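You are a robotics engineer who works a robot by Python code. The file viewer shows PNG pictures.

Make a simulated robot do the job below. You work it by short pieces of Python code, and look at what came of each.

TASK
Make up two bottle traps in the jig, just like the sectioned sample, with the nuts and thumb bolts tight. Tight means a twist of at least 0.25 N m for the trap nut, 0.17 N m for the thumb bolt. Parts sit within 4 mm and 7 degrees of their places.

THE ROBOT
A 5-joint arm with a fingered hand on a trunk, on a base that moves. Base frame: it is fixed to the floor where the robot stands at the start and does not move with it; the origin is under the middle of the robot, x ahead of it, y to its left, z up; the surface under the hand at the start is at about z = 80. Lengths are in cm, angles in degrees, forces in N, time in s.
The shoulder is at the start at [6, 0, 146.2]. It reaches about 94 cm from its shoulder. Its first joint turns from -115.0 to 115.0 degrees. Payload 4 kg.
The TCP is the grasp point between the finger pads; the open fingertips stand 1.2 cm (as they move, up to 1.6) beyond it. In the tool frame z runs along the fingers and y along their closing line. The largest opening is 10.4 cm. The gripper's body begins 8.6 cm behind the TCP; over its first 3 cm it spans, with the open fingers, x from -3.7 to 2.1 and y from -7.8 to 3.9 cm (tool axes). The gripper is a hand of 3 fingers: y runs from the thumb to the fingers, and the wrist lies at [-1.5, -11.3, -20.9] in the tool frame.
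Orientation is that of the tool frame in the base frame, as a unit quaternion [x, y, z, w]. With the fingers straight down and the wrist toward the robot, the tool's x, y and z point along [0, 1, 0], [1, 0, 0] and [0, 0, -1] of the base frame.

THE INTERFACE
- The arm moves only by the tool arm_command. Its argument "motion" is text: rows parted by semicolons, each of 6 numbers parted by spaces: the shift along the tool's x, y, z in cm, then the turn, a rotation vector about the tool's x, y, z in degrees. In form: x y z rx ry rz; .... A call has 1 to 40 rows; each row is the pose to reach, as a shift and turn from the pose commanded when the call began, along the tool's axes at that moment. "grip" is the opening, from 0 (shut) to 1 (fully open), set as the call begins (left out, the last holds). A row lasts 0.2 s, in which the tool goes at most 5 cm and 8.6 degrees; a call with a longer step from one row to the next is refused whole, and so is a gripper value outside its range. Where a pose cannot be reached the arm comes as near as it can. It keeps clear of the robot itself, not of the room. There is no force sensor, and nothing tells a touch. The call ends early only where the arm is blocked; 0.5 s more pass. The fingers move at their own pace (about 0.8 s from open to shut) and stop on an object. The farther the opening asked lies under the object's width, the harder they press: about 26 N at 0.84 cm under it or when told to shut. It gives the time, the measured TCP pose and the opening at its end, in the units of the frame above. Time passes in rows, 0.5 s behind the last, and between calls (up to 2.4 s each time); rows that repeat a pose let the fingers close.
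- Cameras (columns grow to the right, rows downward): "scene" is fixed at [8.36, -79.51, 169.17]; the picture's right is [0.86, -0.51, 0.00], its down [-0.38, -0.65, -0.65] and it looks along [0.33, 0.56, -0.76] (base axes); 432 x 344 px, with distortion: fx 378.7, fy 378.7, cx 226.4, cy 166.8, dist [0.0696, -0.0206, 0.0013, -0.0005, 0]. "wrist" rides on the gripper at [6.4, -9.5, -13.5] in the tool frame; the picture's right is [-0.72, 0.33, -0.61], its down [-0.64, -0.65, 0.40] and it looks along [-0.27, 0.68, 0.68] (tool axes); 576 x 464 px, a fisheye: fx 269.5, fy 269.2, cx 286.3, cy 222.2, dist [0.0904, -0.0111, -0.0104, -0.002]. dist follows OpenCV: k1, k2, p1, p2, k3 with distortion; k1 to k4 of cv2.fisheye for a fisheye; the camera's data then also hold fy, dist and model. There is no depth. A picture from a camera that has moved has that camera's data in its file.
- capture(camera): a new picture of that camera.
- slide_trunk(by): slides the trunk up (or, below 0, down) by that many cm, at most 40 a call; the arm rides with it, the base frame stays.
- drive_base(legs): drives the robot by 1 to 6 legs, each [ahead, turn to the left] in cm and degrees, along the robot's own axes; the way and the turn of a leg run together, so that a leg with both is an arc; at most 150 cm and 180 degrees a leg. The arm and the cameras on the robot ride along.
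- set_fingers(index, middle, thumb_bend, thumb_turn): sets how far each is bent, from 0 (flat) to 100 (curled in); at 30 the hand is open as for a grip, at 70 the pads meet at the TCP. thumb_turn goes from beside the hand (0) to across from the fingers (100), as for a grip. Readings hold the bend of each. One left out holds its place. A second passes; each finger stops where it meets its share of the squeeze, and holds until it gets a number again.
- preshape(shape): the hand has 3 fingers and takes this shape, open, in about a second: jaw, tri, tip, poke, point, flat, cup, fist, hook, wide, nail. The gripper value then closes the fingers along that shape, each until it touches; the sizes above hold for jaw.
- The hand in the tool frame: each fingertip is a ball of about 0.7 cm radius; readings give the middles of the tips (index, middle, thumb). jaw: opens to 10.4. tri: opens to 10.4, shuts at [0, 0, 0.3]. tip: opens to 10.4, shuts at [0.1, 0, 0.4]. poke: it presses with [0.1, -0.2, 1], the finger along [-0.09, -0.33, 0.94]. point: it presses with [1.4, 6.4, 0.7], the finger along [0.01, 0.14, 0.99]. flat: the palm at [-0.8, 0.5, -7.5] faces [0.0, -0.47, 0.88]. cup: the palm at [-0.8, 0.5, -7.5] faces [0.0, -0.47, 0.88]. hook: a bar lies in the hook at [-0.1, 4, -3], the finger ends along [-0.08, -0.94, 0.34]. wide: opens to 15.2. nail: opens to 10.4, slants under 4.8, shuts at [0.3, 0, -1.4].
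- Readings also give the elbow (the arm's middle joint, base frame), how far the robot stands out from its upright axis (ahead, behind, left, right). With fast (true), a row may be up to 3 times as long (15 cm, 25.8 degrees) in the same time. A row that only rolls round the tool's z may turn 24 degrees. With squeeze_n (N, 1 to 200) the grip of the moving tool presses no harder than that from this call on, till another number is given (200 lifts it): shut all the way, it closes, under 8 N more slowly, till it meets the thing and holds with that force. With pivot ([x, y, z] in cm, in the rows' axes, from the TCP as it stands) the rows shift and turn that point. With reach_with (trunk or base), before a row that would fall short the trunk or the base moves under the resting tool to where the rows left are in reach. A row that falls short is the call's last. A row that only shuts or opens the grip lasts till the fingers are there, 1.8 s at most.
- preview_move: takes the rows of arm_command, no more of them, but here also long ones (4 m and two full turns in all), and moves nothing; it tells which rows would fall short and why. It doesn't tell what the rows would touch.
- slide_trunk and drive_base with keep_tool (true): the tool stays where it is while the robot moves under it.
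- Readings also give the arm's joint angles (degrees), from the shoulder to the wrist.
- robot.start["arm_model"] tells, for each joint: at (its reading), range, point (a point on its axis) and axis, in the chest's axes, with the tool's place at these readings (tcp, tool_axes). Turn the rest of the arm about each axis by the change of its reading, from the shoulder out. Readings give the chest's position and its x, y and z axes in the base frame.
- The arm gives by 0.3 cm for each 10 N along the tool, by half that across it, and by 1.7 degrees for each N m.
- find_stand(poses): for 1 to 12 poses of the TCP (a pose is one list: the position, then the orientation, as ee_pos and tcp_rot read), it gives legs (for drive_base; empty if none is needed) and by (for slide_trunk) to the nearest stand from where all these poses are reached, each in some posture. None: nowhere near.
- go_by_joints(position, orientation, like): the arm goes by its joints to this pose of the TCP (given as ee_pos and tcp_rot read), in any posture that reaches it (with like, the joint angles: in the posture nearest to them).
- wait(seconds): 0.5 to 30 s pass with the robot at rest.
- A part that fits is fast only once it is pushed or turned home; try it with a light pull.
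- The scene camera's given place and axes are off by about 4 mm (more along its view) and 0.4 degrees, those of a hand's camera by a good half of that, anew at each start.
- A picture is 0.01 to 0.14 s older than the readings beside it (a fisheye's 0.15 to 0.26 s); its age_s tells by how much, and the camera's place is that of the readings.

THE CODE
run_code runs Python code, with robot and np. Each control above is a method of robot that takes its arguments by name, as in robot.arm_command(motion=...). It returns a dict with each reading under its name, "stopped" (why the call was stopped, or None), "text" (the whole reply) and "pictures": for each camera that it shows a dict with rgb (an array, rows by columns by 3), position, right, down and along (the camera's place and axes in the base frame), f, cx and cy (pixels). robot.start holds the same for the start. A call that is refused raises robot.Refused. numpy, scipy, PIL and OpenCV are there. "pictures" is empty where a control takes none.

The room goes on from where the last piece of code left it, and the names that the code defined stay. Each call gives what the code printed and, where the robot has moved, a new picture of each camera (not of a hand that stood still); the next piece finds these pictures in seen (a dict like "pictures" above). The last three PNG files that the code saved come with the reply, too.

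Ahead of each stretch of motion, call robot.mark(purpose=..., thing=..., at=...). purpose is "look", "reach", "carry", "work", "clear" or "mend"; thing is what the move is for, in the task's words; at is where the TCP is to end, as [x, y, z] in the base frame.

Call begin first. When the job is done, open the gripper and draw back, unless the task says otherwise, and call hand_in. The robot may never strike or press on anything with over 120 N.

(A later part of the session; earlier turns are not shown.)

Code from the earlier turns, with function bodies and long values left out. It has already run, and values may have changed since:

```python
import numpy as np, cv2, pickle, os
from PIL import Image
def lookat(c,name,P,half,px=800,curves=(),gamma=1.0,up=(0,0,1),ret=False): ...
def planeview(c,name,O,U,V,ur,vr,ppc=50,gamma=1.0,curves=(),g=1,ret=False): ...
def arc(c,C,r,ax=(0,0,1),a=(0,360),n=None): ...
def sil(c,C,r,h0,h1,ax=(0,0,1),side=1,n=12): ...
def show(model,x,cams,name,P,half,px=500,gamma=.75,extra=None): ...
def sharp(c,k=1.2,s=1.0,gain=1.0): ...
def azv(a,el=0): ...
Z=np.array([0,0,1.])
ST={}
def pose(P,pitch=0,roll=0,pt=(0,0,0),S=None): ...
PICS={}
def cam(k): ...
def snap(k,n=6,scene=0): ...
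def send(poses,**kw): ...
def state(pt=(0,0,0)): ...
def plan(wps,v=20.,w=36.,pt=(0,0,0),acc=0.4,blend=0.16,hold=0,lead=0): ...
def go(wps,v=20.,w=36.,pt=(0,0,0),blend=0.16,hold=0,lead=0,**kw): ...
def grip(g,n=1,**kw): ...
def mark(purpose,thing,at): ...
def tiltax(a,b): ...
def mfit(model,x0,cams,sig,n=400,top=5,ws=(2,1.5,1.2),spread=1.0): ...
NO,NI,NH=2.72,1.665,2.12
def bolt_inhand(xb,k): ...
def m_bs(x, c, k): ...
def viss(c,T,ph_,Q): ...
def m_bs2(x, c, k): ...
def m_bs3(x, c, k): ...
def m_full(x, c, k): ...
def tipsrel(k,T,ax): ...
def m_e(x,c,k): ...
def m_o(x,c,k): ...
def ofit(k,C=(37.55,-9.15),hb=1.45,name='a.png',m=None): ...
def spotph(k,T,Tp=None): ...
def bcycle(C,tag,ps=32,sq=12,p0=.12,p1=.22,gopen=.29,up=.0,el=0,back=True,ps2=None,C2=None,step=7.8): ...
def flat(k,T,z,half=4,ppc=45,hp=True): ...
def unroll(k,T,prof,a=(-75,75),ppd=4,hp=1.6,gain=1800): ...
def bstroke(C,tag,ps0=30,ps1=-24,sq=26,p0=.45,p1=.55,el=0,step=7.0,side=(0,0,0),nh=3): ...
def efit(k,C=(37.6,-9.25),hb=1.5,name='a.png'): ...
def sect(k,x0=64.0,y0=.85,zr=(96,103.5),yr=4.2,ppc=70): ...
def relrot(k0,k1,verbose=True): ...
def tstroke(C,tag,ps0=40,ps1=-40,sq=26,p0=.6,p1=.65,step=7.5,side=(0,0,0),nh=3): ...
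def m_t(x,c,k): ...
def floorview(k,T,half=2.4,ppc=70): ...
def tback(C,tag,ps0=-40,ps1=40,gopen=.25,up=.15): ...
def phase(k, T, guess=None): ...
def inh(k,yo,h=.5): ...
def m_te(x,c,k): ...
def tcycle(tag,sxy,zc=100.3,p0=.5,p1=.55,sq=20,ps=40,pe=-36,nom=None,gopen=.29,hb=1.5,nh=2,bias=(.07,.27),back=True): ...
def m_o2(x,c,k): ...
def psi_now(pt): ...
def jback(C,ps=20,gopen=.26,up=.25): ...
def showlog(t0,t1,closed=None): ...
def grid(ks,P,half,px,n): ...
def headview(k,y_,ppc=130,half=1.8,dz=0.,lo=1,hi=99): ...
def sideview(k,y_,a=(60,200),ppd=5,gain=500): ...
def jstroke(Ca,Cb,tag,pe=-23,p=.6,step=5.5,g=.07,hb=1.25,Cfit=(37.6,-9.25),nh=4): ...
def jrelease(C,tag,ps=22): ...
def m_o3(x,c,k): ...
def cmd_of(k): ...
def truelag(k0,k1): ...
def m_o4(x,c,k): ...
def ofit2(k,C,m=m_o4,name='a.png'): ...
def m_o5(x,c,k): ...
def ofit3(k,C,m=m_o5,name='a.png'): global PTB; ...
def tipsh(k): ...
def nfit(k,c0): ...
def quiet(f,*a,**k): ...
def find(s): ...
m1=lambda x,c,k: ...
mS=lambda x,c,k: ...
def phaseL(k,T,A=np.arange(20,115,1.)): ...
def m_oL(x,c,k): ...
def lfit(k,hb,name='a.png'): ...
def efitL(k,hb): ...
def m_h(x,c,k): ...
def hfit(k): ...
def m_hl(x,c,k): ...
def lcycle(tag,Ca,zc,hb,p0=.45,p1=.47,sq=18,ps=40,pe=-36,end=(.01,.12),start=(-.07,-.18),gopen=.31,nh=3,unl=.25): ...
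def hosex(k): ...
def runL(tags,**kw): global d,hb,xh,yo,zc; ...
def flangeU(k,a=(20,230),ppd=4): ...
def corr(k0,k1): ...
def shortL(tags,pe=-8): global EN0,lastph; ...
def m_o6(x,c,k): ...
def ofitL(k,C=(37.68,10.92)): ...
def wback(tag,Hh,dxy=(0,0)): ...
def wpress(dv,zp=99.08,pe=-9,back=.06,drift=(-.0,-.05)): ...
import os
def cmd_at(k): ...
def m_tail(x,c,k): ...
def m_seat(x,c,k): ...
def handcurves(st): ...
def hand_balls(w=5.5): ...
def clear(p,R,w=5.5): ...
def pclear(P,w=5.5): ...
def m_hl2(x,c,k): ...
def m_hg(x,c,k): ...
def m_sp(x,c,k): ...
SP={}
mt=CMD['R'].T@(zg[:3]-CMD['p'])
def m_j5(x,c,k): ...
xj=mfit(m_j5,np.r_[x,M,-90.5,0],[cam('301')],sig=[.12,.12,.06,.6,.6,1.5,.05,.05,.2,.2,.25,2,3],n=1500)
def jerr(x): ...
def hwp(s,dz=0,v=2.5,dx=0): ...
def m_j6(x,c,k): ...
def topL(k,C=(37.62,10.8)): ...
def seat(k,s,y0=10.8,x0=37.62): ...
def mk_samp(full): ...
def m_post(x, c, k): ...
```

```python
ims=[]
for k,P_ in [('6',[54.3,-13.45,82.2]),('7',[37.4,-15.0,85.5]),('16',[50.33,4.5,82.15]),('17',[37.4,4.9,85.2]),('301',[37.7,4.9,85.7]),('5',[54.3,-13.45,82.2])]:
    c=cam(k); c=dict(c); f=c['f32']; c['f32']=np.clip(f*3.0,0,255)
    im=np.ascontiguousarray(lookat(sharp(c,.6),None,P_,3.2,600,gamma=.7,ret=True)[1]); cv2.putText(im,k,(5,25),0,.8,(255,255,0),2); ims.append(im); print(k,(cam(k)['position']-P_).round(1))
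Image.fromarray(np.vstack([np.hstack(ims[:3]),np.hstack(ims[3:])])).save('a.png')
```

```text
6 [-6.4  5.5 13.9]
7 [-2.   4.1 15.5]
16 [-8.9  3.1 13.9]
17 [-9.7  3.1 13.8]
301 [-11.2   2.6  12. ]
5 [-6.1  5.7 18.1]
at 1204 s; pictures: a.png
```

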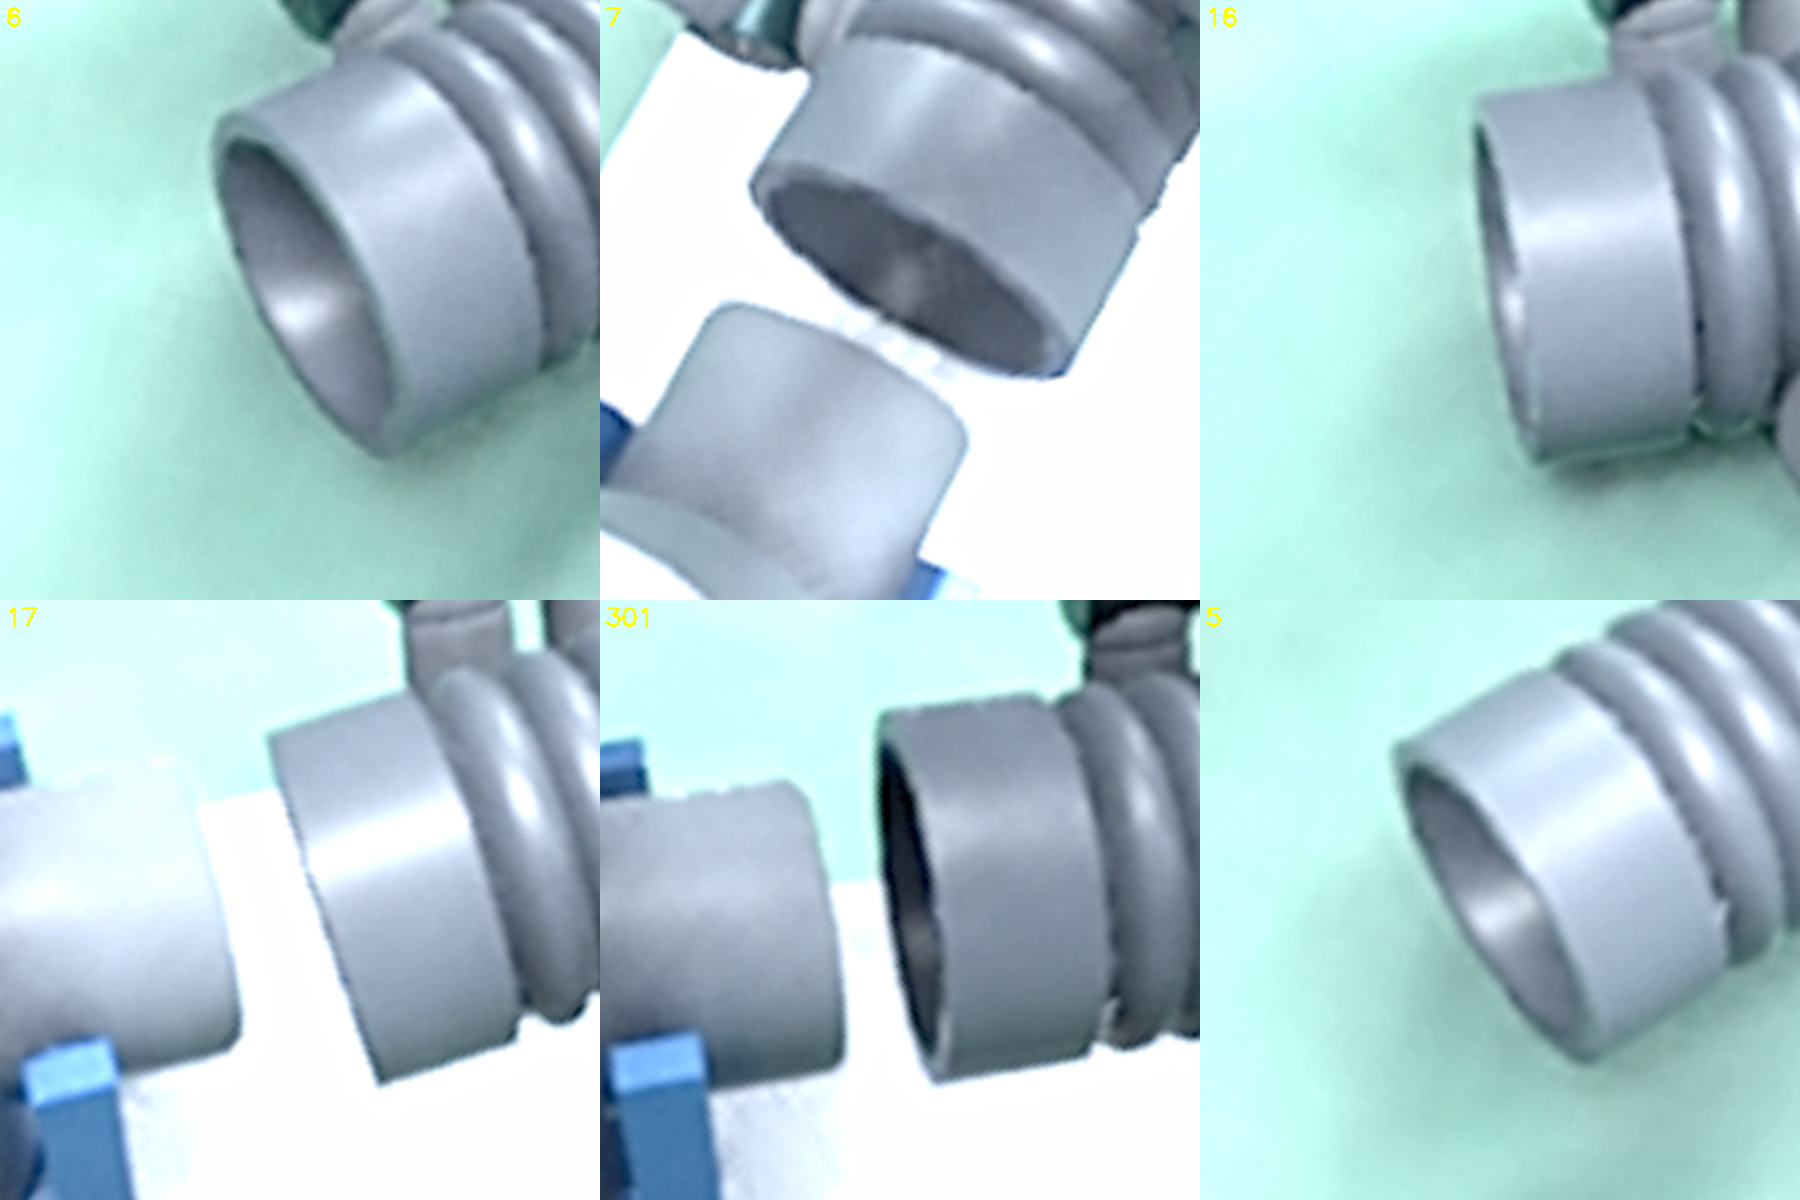

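```python
def m_seat2(x,c,k):
    B=np.array(x[:3]); ax=tiltax(x[3],x[4]); h=azv(x[5]); h=h-ax*(h@ax); h/=np.linalg.norm(h)
    h2=h+x[7]*np.pi/180*ax; h2/=np.linalg.norm(h2); Lc,Rc=1.655,2.02
    if c['model']=='radial': B=B+[x[9],x[10],0]
    C=B+(4.51+x[8])*ax+x[6]*h
    if c['model']=='radial':
        return [arc(c,C+7.52*h2,1.3,h2,(0,360)),arc(c,C+7.52*h2,1.59,h2,(120,240)),sil(c,C,2.03,2.2,5.6,h2,1,8),sil(c,C,2.03,2.2,5.6,h2,-1,8),arc(c,C+(Lc+.1)*h2,1.95,h2,(-50,50)),
                arc(c,np.r_[B[:2],81.12],3.56,a=(-90,-15)),arc(c,B+(10.9-NH+.05)*ax,NO,ax,(-70,60)),arc(c,B+10.9*ax,NI,ax,(-60,60))]
    return [sil(c,C,Rc,.9,1.5,h2,1,4),sil(c,C,Rc,.3,1.5,h2,-1,6),arc(c,C,Rc,h2,(-45,50)),arc(c,C+Lc*h2,Rc,h2,(-65,65)),sil(c,C,2.0,2.2,5.6,h2,1,8),sil(c,C,2.0,2.2,5.6,h2,-1,8),arc(c,C+7.52*h2,1.59,h2,(-70,70)),
       arc(c,B+10.9*ax,NI,ax,(-80,60)),arc(c,B+10.9*ax,NO-.08,ax,(-90,60)),arc(c,B+(10.9-NH+.05)*ax,NO,ax,(-70,60)),sil(c,B,2.78,3,6.5,ax,side=-1),arc(c,np.r_[B[:2],81.12],3.56,a=(-70,20))]
ims=[]
for k in ['203','202','196','191']:
    cs=[cam(k),cam('s'+k)]
    z=mfit(m_seat2,[37.62,-9.12,81.12,0,0,-90.5,3.9,-1,0,0,-.15],cs,sig=[.15,.15,.06,1,1,1.5,.3,4,.15,.15,.15],n=1500,top=4); print(k,'mouth %.2f el %.1f up %.2f'%(z[6],z[7],z[8]))
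    if len(ims)<4:
        for c in cs: ims.append(lookat(sharp(c,.8,gain=1.4),None,[37.6,-14,86],8,650,curves=m_seat2(z,c,0),gamma=.7,ret=True)[1])
Image.fromarray(np.vstack([np.hstack(ims[:2]),np.hstack(ims[2:])])).save('a.png')
ks=['s64e','s65','s66e','s66','s67e','s67','s68','s70']; ks=[k for k in ks if k in PICS]
Image.fromarray(np.hstack([lookat(sharp(cam(k),.8,gain=1.4),None,[37.5,-14.5,86.5],7.5,300,gamma=.7,ret=True)[1] for k in ks[-6:]])).save('b.png'); print(ks)
```

```text
fit [37.732, -9.233, 81.117, 0.13, 0.112, -90.186, 3.895, -3.455, -0.019, -0.112, -0.041] sd [0.03, 0.02, 0.05, 0.21, 0.16, 0.18, 0.03, 0.41, 0.05, 0.04, 0.06] med px [[0.08, 0.18, 0.43, 0.13, 0.1, 0.08, 0.07, 0.11, 0.42, 0.36, 0.07, 0.07], [0.23, 0.38, 0.11, 0.43, 0.46, 0.21, 0.1, 0.11]]
203 mouth 3.90 el -3.5 up -0.02
fit [37.71, -9.222, 81.124, 0.109, -0.164, -89.796, 3.899, -3.357, -0.044, -0.073, -0.023] sd [0.03, 0.02, 0.05, 0.21, 0.17, 0.19, 0.03, 0.41, 0.05, 0.04, 0.06] med px [[0.03, 0.07, 0.54, 0.14, 0.05, 0.09, 0.13, 0.33, 0.27, 0.48, 0.22, 0.08], [0.19, 0.33, 0.07, 0.3, 0.41, 0.16, 0.1, 0.09]]
202 mouth 3.90 el -3.4 up -0.04
fit [37.701, -9.199, 81.107, -0.04, 0.167, -89.52, 3.908, -3.417, -0.024, -0.092, -0.074] sd [0.03, 0.02, 0.05, 0.2, 0.16, 0.19, 0.03, 0.4, 0.05, 0.04, 0.06] med px [[0.02, 0.29, 0.36, 0.18, 0.13, 0.18, 0.1, 0.23, 0.38, 0.55, 0.06, 0.08], [0.22, 0.45, 0.07, 0.37, 0.44, 0.24, 0.07, 0.08]]
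196 mouth 3.91 el -3.4 up -0.02
fit [37.815, -9.265, 81.154, -0.437, -0.467, -88.727, 4.072, -1.995, 0.123, -0.195, 0.072] sd [0.04, 0.03, 0.05, 0.26, 0.21, 0.22, 0.04, 0.45, 0.05, 0.04, 0.06] med px [[0.04, 0.14, 0.47, 0.08, 0.17, 0.07, 0.16, 0.17, 0.29, 0.55, 0.44, 0.61], [0.16, 0.44, 0.36, 0.71, 0.44, 0.21, 0.07, 0.08]]
191 mouth 4.07 el -2.0 up 0.12
['s65', 's66', 's67e', 's68', 's70']
at 1204 s; pictures: a.png, b.png
```

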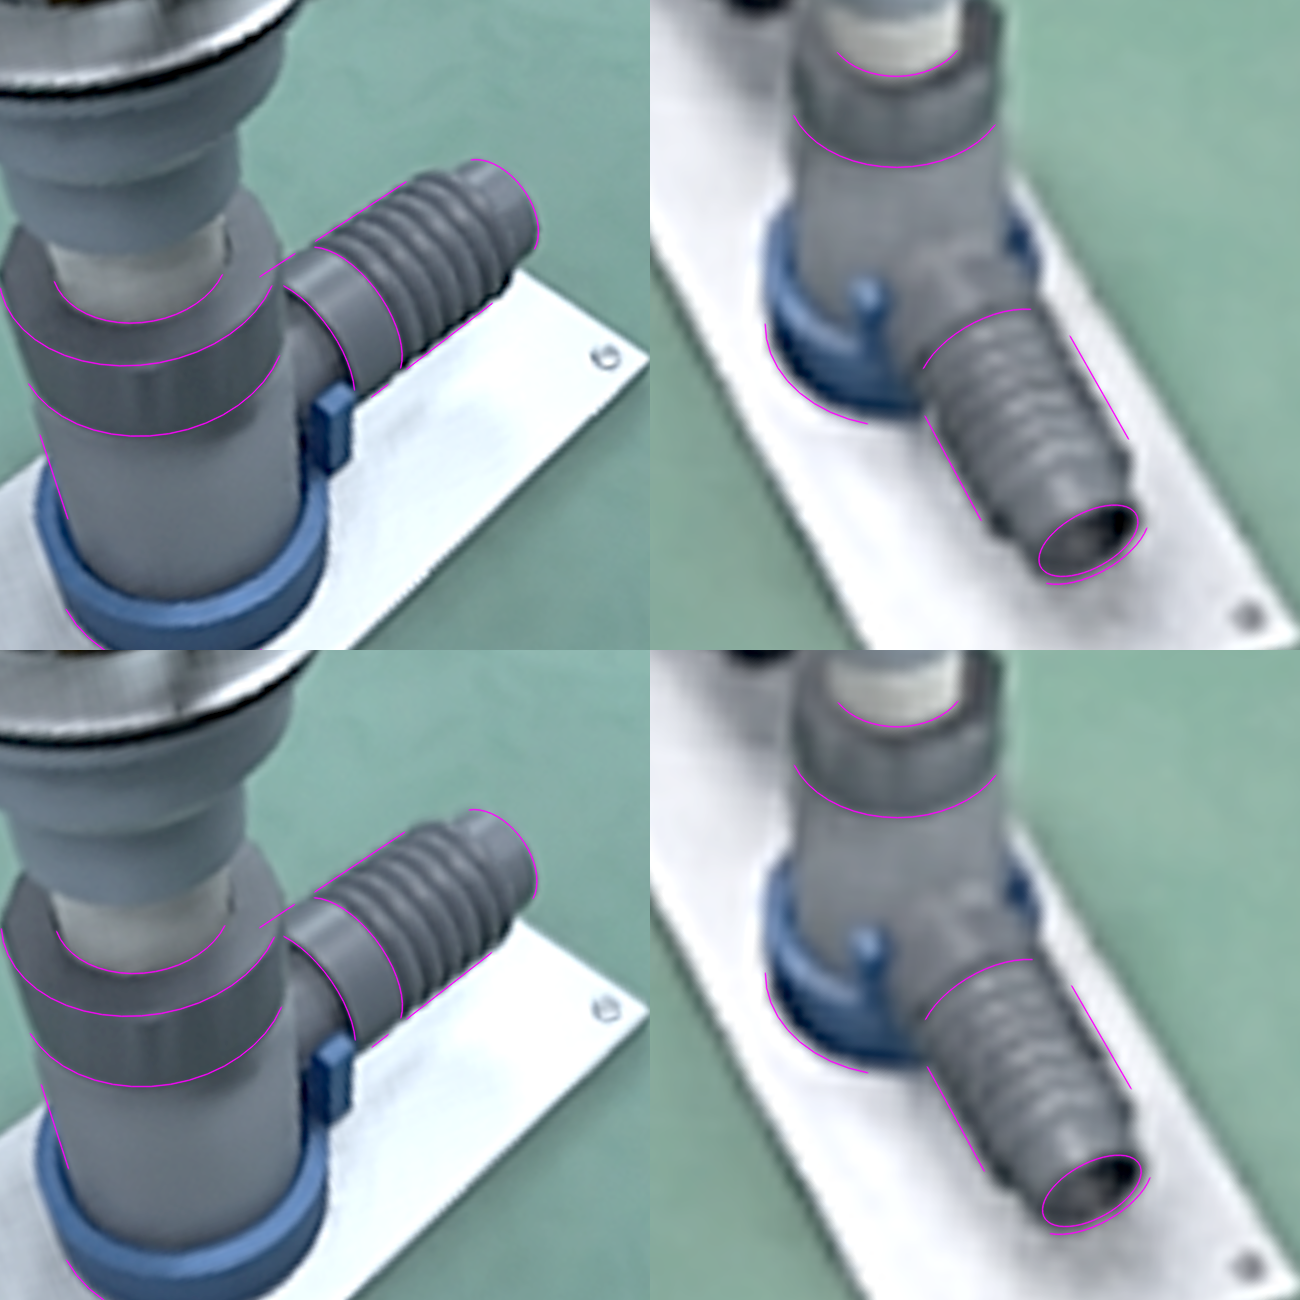

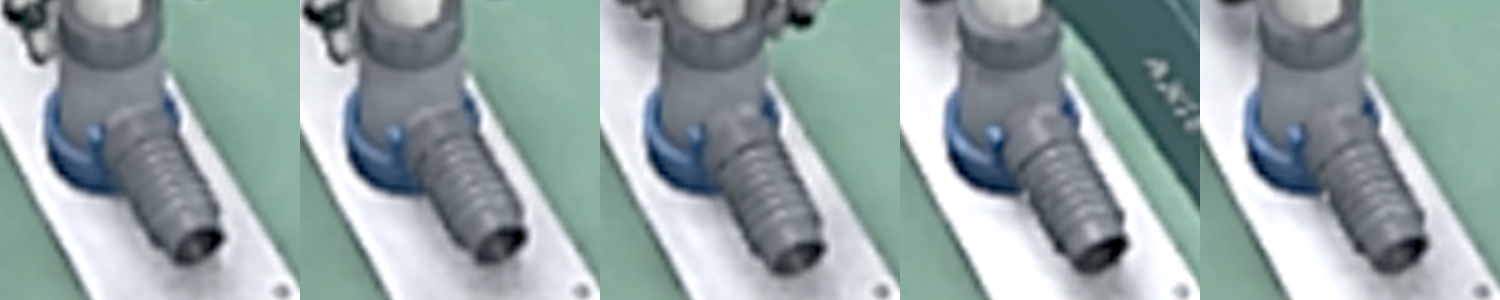

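```python
ims=[]
for k,B in [('300',SP['300'][:3]),('301',xj[:3])]:
    c=cam(k); S=np.array(B)+4.51*Z; t=np.radians(np.linspace(-40,130,30)); l=-1.57*np.sin(t)
    inter=np.c_[S[0]+l,S[1]-np.sqrt(2.78**2-l*l),S[2]+1.57*np.cos(t)]; pl=np.c_[S[0]+l,np.full(30,S[1]-2.74),S[2]+1.57*np.cos(t)]
    ims.append(lookat(sharp(c,.8,gain=2.2),None,S+[0,-3.2,0],2.8,600,curves=[inter[::3],(pl,(0,255,255))] if k=='301' else [],gamma=.8,ret=True)[1])
ims.append(lookat(sharp(cam('15'),.8,gain=1.5),None,[64.1,-2.4,87.2],2.8,600,gamma=.8,ret=True)[1])
Image.fromarray(np.hstack(ims)).save('a.png')
ims=[]
for k in ['301','306','307']:
    planeview(sharp(cam(k),k=.8,gain=1.6),'c.png',(64.1,.8,82.8),(0,-1,0),(0,0,1),(-5,6),(-1,21),ppc=52,gamma=.7,g=1); ims.append(np.array(Image.open('c.png').convert('RGB')))
Image.fromarray(np.hstack(ims)).save('b.png'); os.remove('c.png')
```

```text
at 1204 s; pictures: a.png, b.png
```

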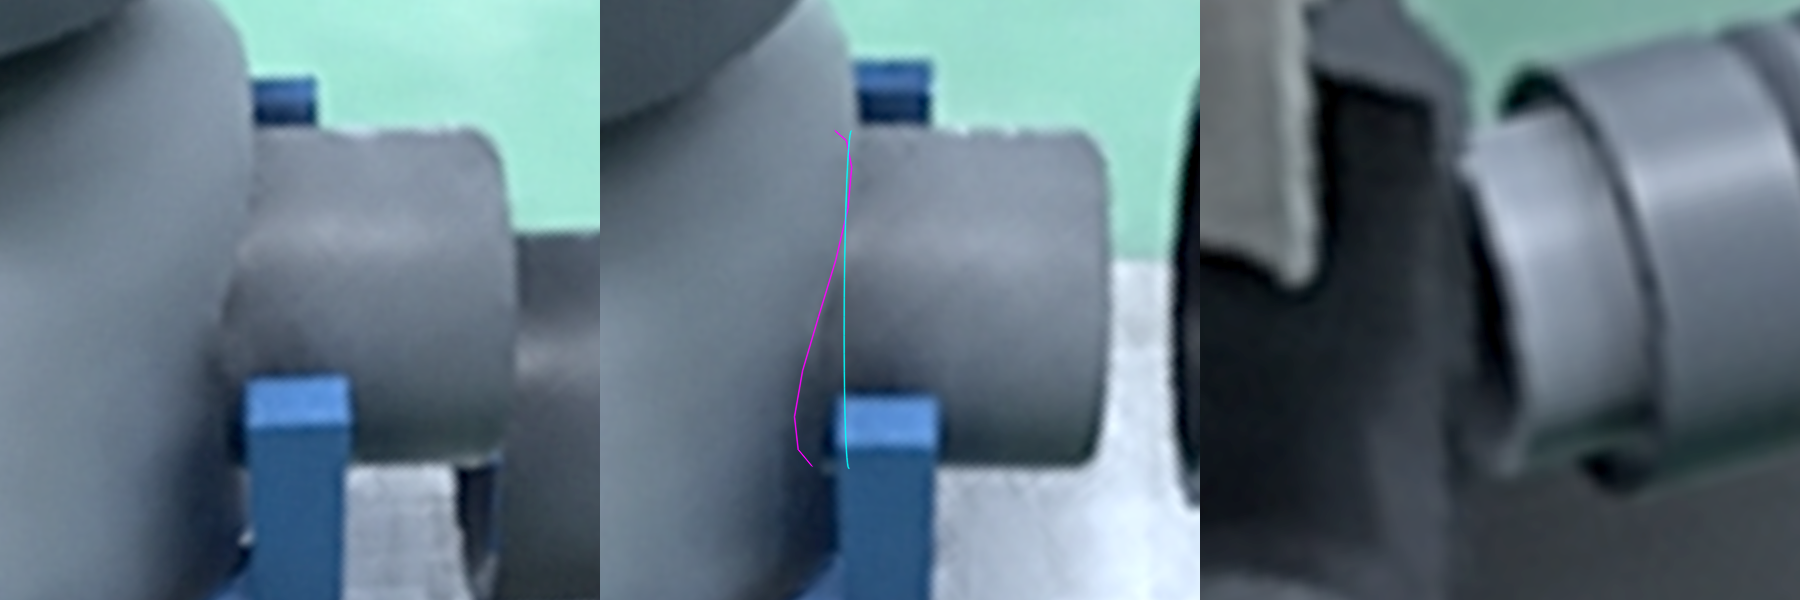

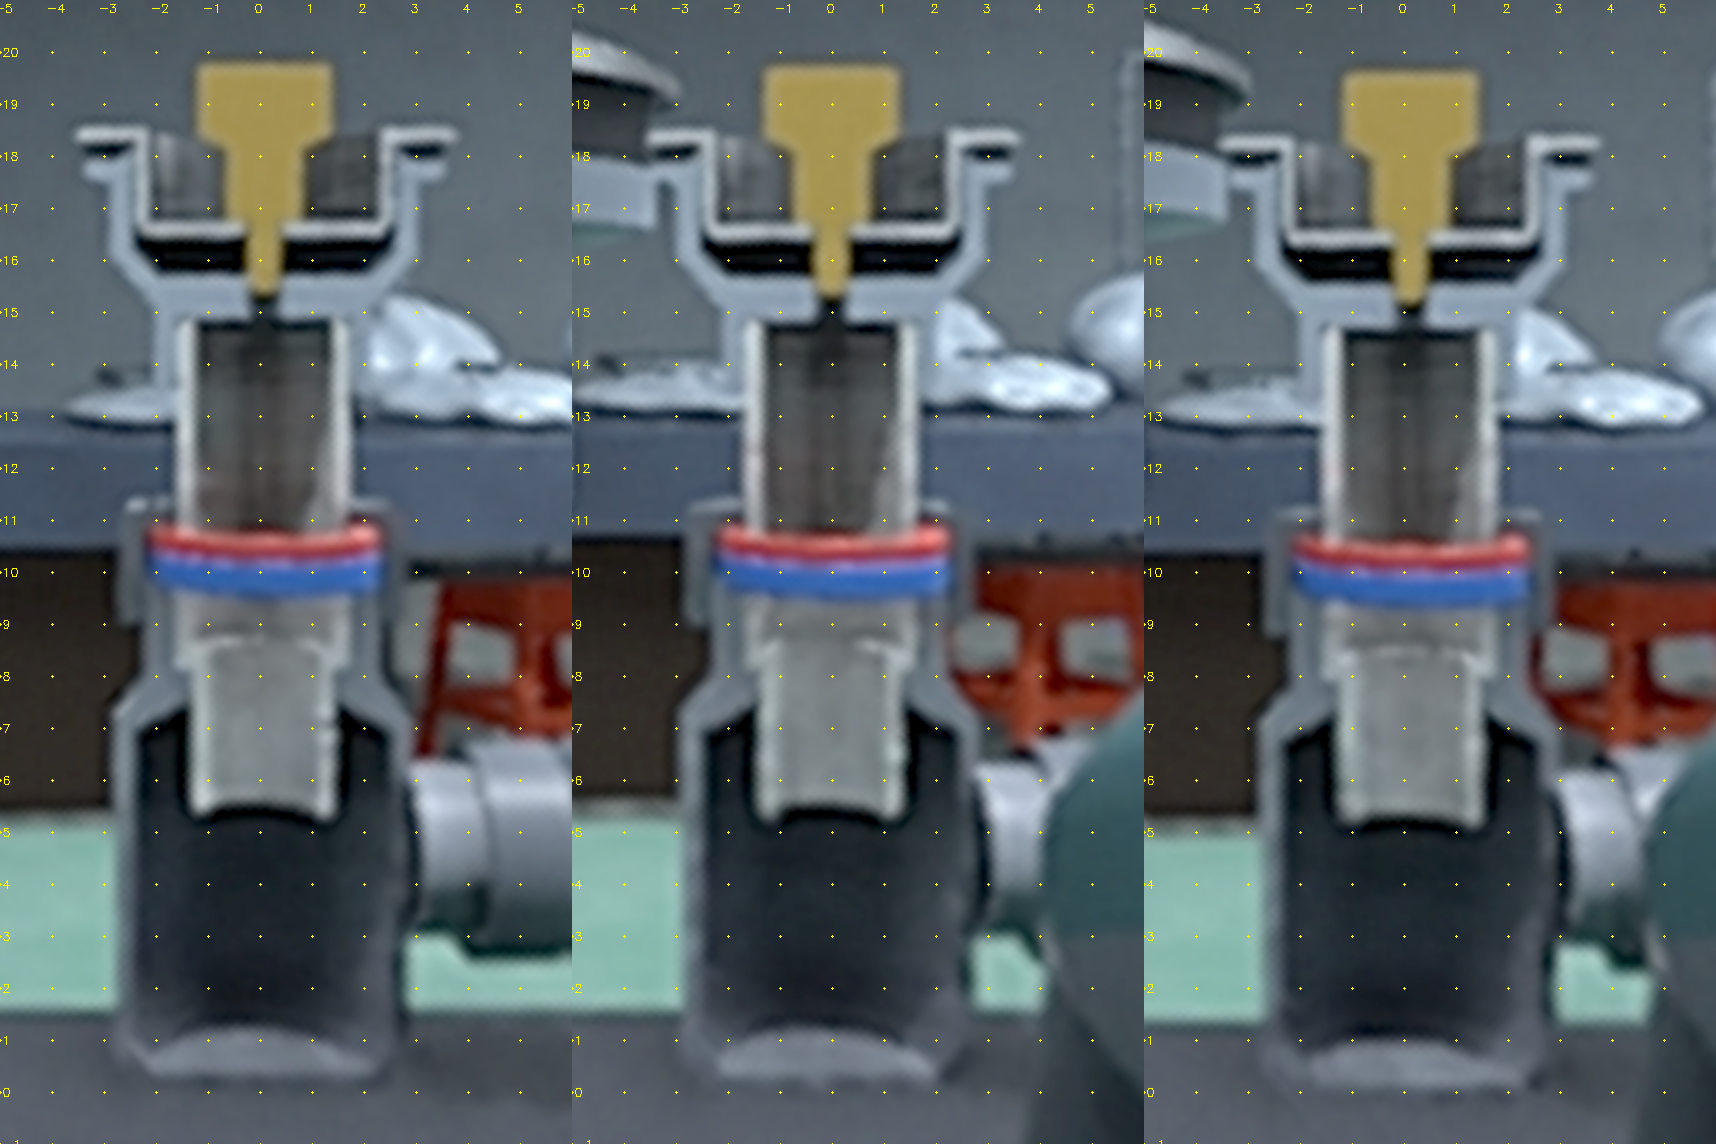

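```python
mark('work','left outlet hose',pose(*hwp(2.82)[:3],mt)[0])
r=go([hwp(2.3,.14,1.6,-.08),hwp(2.82,.06,1.2,-.08)],pt=mt,blend=.1,hold=1)
snap('308',10,scene=10)
z8=seat('308',3.5)
```

```text
t 1205.5 stop=None p [37.76  3.66 85.71] off [ 0.12 -0.37  0.16] rot [-0.12 -0.36 -0.45] w 3.17 bend [58.0, 58.0, 58.0, 100.0] tips [[0.47, 2.26, 0.37], [-1.2, 2.3, 0.39], [-0.09, -2.55, 0.28]]
fit [37.719, 10.821, 81.104, -0.039, -0.083, 37.737, 7.29, 85.593, -88.923, -1.488] sd [0.02, 0.03, 0.05, 0.29, 0.17, 0.05, 0.04, 0.06, 0.72, 0.79] med px [[0.88, 0.25, 0.21, 0.38, 0.12, 0.11, 0.36, 0.33, 0.59, 0.83]]
308 mouth from axis 3.52 side 0.02 up -0.02 lean [-0.  -0.1] hose az -88.9 el -1.5 top [37.56 10.81]
at 1206 s; pictures: scene, wrist, a.png
```

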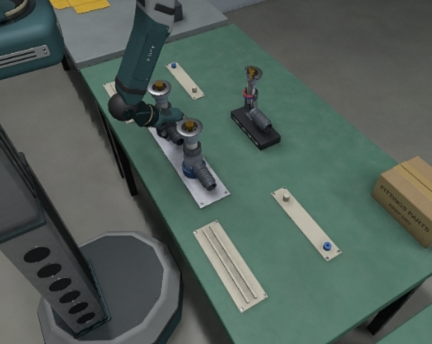

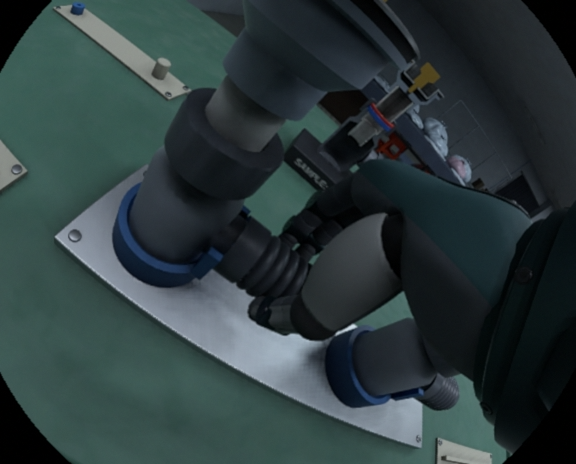

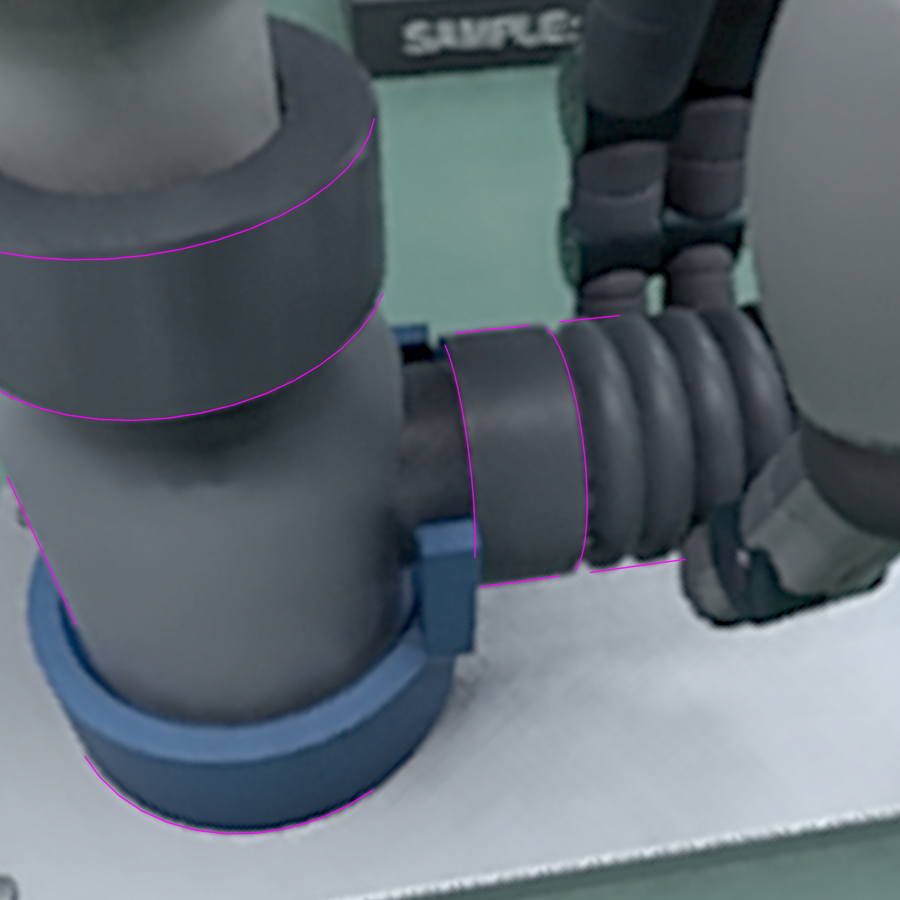

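```python
mark('work','left outlet hose',pose(*hwp(2.06)[:3],mt)[0])
r=go([hwp(2.4,.12,1.5,-.08),hwp(2.06,.17,.8,-.08)],pt=mt,blend=.1,hold=1)
snap('309',10,scene=10)
z9=seat('309',3.6)
```

```text
t 1207.0 stop=None p [37.68  3.35 85.65] off [ 0.06  0.08 -0.05] rot [-0.11 -0.19 -0.06] w 3.20 bend [58.0, 58.0, 55.0, 100.0] tips [[0.58, 2.3, 0.4], [-1.13, 2.29, 0.37], [0.18, -2.66, 0.26]]
fit [37.623, 10.754, 81.063, -0.008, -0.539, 37.692, 7.213, 85.469, -88.532, -1.417] sd [0.02, 0.02, 0.05, 0.27, 0.14, 0.05, 0.04, 0.06, 0.69, 0.82] med px [[0.73, 0.26, 0.14, 0.15, 0.17, 0.12, 0.37, 0.23, 0.36, 0.24]]
309 mouth from axis 3.50 side 0.07 up -0.10 lean [-0.  -0.5] hose az -88.5 el -1.4 top [37.55 10.69]
at 1207 s; pictures: scene, wrist, a.png
```

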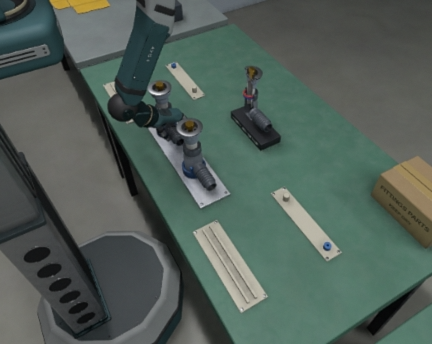

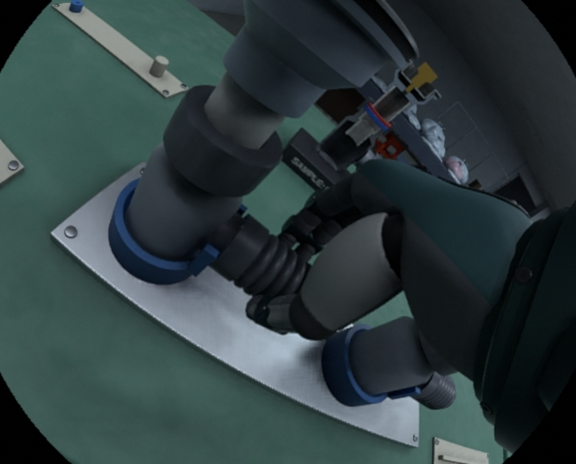

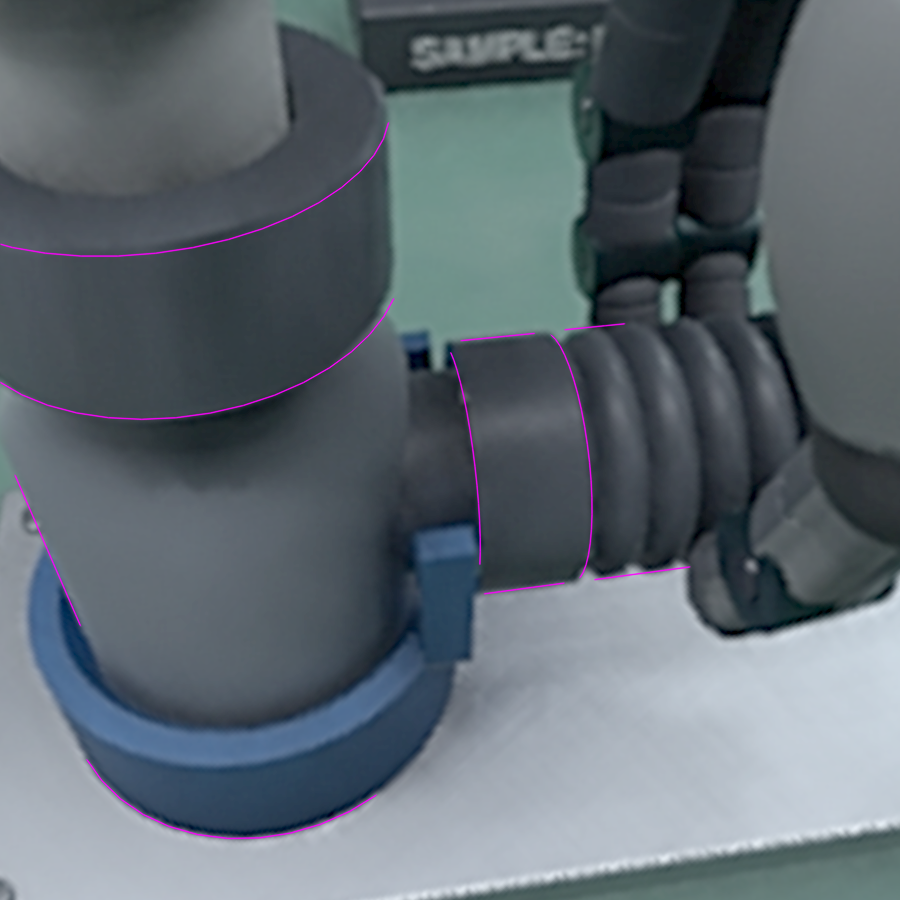

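```python
mark('clear','left outlet hose',[37.3,2.5,104])
r=go([hwp(2.3,.15,1.2,-.08)],pt=mt,blend=.08)
PTH=np.array([-.15,-.1,0]); S0=state(PTH)
GR=np.array([37.55,-18.4,85.28]); piR,roR=-13,-20
wps=[(S0[:3]+[-.2,-.3,4.5],S0[3],S0[4],12),([36.6,2.0,100],-9,0),([36.3,-2.5,105.3],-9,-4),([36.3,-14.5,105.3],-11,-14),([36.8,-20.5,99],piR,roR),(GR+[-.5,-1.0,4.4],piR,roR,14)]
P=plan(wps,pt=PTH,v=20,lead=3)
cl=pclear(P,6.4); print(len(P),cl)
assert min(c_[0] for c_ in cl)>1.3
mark('mend','right outlet hose',GR)
r=send(P+[P[-1]],grip=.6,squeeze_n=12)
snap('310',12,scene=12)
print(topL('310'))
ims=[lookat(sharp(cam('310'),.8,gain=1.5),None,[37.6,-15,86],8,800,gamma=.7,ret=True)[1],lookat(sharp(cam('s310'),.8,gain=1.3),None,[37.6,-2,90],18,800,gamma=.7,ret=True)[1]]
Image.fromarray(np.hstack(ims)).save('a.png')
```

```text
t 1207.7 stop=None p [37.68  3.38 85.64] off [ 0.06 -0.13 -0.03] rot [ 0.04 -0.19 -0.06] w 3.14 bend [58.0, 58.0, 55.0, 100.0] tips [[0.58, 2.3, 0.4], [-1.13, 2.29, 0.37], [0.01, -2.63, 0.26]]
21 [(3.07, 'L palm'), (3.07, 'L palm'), (3.07, 'L palm'), (2.99, 'L palm'), (2.6, 'L palm'), (2.25, 'L palm'), (2.32, 'L palm'), (2.95, 'L index'), (4.08, 'L index tip'), (4.67, 'R middle tip'), (4.46, 'R middle tip'), (4.17, 'R middle tip'), (4.04, 'R thumb tip'), (3.71, 'R thumb tip'), (3.69, 'R thumb tip'), (4.57, 'R thumb tip'), (4.57, 'R thumb'), (3.06, 'R palm'), (1.72, 'R palm'), (1.37, 'R palm'), (1.33, 'R palm')]
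t 1213.1 stop=None p [ 37.29 -19.55  89.62] off [ 0.1  -0.26 -0.04] rot [-0.01 -0.13 -0.18] w 6.19 bend [46.0, 46.0, 46.0, 99.0] tips [[0.6, 3.85, 0.42], [-1.09, 3.8, 0.42], [-0.02, -3.86, 0.28]]
[38.34 11.14]
at 1213 s; pictures: scene, wrist, a.png
```

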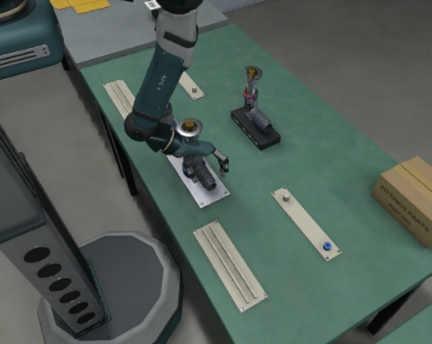

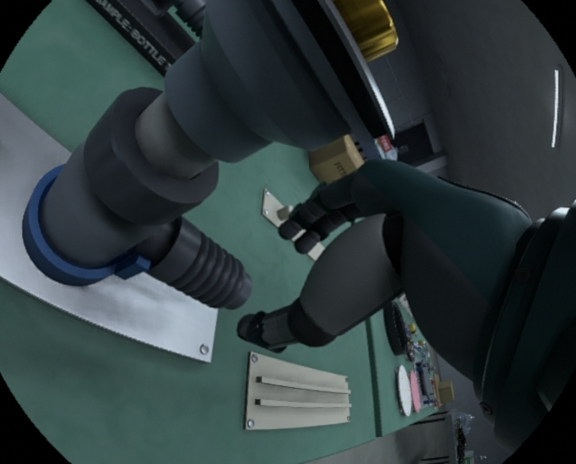

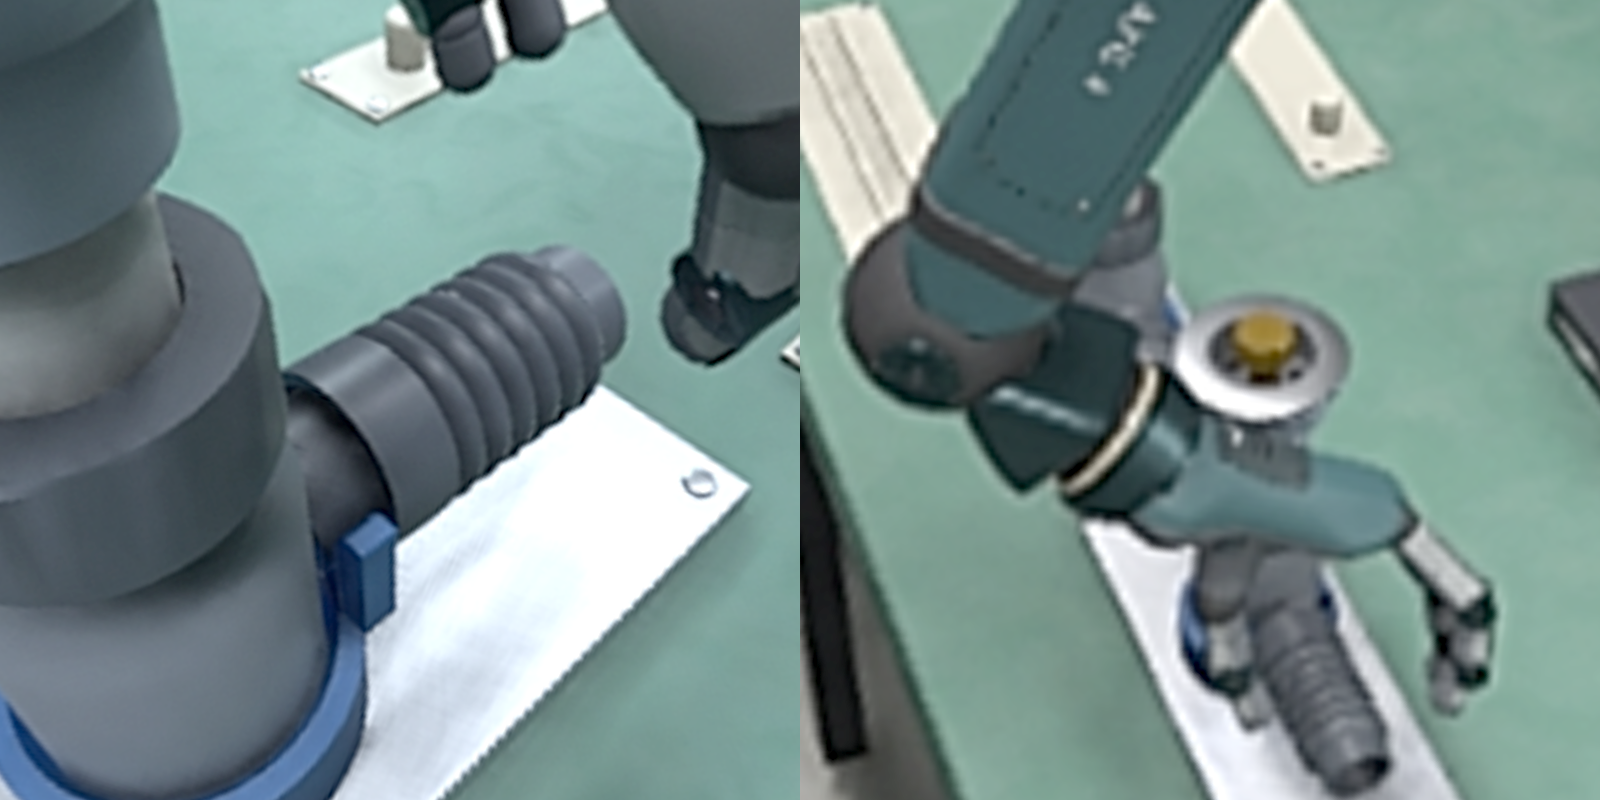

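```python
print([ (k,topL(k,(37.62,-9.2)).round(2)) for k in ['298','309','310']])
def m_r6(x,c,k):
    B=np.array(x[:3]); ax=tiltax(x[3],x[4]); C=np.array(x[5:8]); h=azv(x[8],x[9]); Lc,Rc=1.655,2.02
    L=[arc(c,B+10.9*ax,NO-.08,ax,(-80,70)),arc(c,B+(10.9-NH+.05)*ax,NO,ax,(-70,60)),sil(c,B,2.78,3,6.5,ax,side=-1),arc(c,np.r_[B[:2],81.12],3.56,a=(-70,20)),
       sil(c,C,Rc,.4,1.5,h,1,6),sil(c,C,Rc,.3,1.5,h,-1,6),arc(c,C,Rc,h,(-60,50)),arc(c,C+Lc*h,Rc,h,(-70,70)),sil(c,C,2.0,2.0,HE[0],h,1,7),sil(c,C,2.0,2.0,HE[1],h,-1,6)]
    if HE[2]: L+=[arc(c,C+7.52*h,1.59,h,(-70,70))]
    return L
def seatR(k,s,el=0,y0=-9.15,x0=37.62,az=-90):
    z=mfit(m_r6,[x0,y0,81.1,0,0,x0,y0-s,85.6,az,el],[cam(k)],sig=[.15,.15,.06,1,1.5,.2,.3,.15,3,3],n=2000)
    show(m_r6,z,[cam(k)],'a.png',[x0,y0-3.5,86],7.5,900,gamma=.6); ax=tiltax(z[3],z[4]); e=z[5:8]-z[:3]-4.51*ax
    print(k,'mouth from axis %.2f side %.2f up %.2f'%(-e[1],e[0],e[2]),'lean',(ax[:2]*57.3).round(1),'hose az %.1f el %.1f'%(z[8],z[9]),'top',topL(k,(x0,y0-.1)).round(2)); return z
HE=[5.6,5.6,True]
zr=seatR('310',3.9,-3)
Image.fromarray(lookat(sharp(cam('310'),.8,gain=1.6),None,[37.6,-11,98],6,800,gamma=.7,ret=True)[1]).save('b.png')
print(clear(ST['p'],ST['R']))
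```

```text
[('298', array([37.6 , -9.31])), ('309', array([37.6 , -9.32])), ('310', array([37.57, -9.32]))]
fit [37.547, -9.144, 81.112, 0.394, -0.09, 37.58, -13.014, 85.606, -89.84, -4.193] sd [0.02, 0.02, 0.05, 0.18, 0.12, 0.04, 0.04, 0.06, 0.22, 0.27] med px [[0.21, 0.84, 0.16, 0.06, 0.15, 0.12, 0.17, 0.36, 0.15, 0.1, 0.09]]
310 mouth from axis 3.86 side 0.00 up -0.02 lean [ 0.4 -0.1] hose az -89.8 el -4.2 top [37.57 -9.32]
(1.53, 'R palm')
at 1213 s; pictures: a.png, b.png
```

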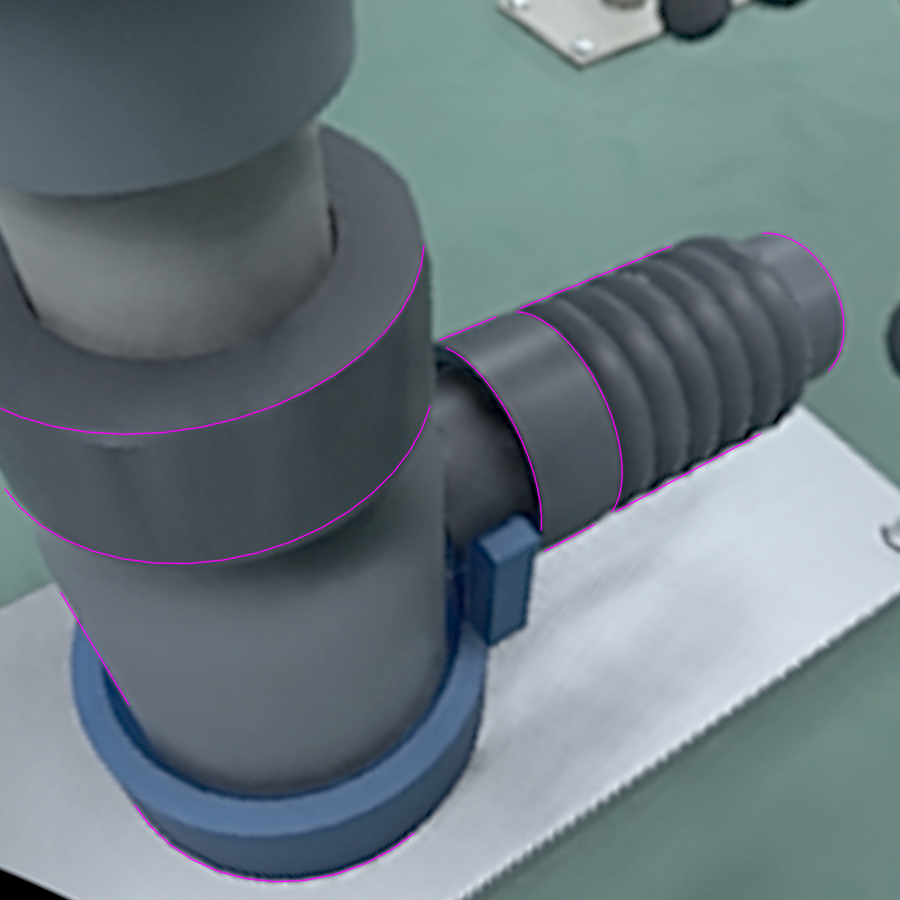

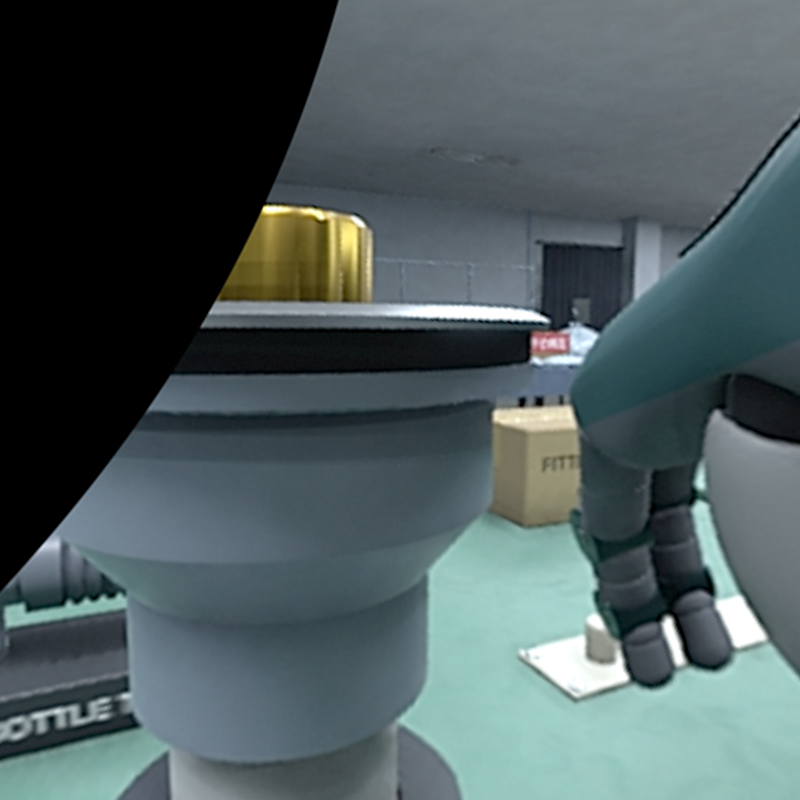

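```python
hR=azv(zr[8],zr[9]); GR=zr[5:8]+5.4*hR+[.02,0,.03]; print(GR)
P=plan([(GR+[-.15,-.55,1.6],piR,roR,8),(GR,piR,roR,5)],pt=PTH,blend=.12)
cl=pclear(P,5.7); print(cl); assert min(c_[0] for c_ in cl)>1.0
mark('mend','right outlet hose',GR)
r=send(P,grip=.57)
r=grip(0,squeeze_n=14)
snap('311',10,scene=10)
HE=[4.2,3.2,False]
zr2=seatR('311',3.9,-4)
```

```text
[ 37.61 -18.4   85.24]
[(1.3, 'R palm'), (1.13, 'R palm'), (1.12, 'R palm'), (1.34, 'R palm'), (1.6, 'R palm'), (1.7, 'R palm')]
t 1214.5 stop=None p [ 37.89 -18.45  85.34] off [ 0.14 -0.17  0.12] rot [-0.   -0.35 -0.2 ] w 5.87 bend [47.0, 47.0, 48.0, 100.0] tips [[0.56, 3.58, 0.41], [-1.06, 3.73, 0.42], [-0.03, -3.7, 0.36]]
t 1215.8 stop=None p [ 37.91 -18.46  85.33] off [ 0.16 -0.18  0.11] rot [-0.   -0.35 -0.2 ] w 3.59 bend [59.0, 57.0, 55.0, 100.0] tips [[0.64, 2.11, 0.46], [-1.06, 2.36, 0.42], [-0.06, -3.11, 0.36]]
fit [37.576, -9.111, 81.113, -0.249, -0.114, 37.556, -12.908, 85.703, -88.884, -5.627] sd [0.01, 0.01, 0.03, 0.21, 0.12, 0.04, 0.05, 0.04, 0.54, 0.54] med px [[0.52, 0.27, 0.11, 0.11, 0.12, 0.09, 0.15, 0.13, 0.12, 0.37]]
311 mouth from axis 3.79 side 0.00 up 0.08 lean [-0.2 -0.1] hose az -88.9 el -5.6 top [37.57 -9.3 ]
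at 1216 s; pictures: scene, wrist, a.png
```

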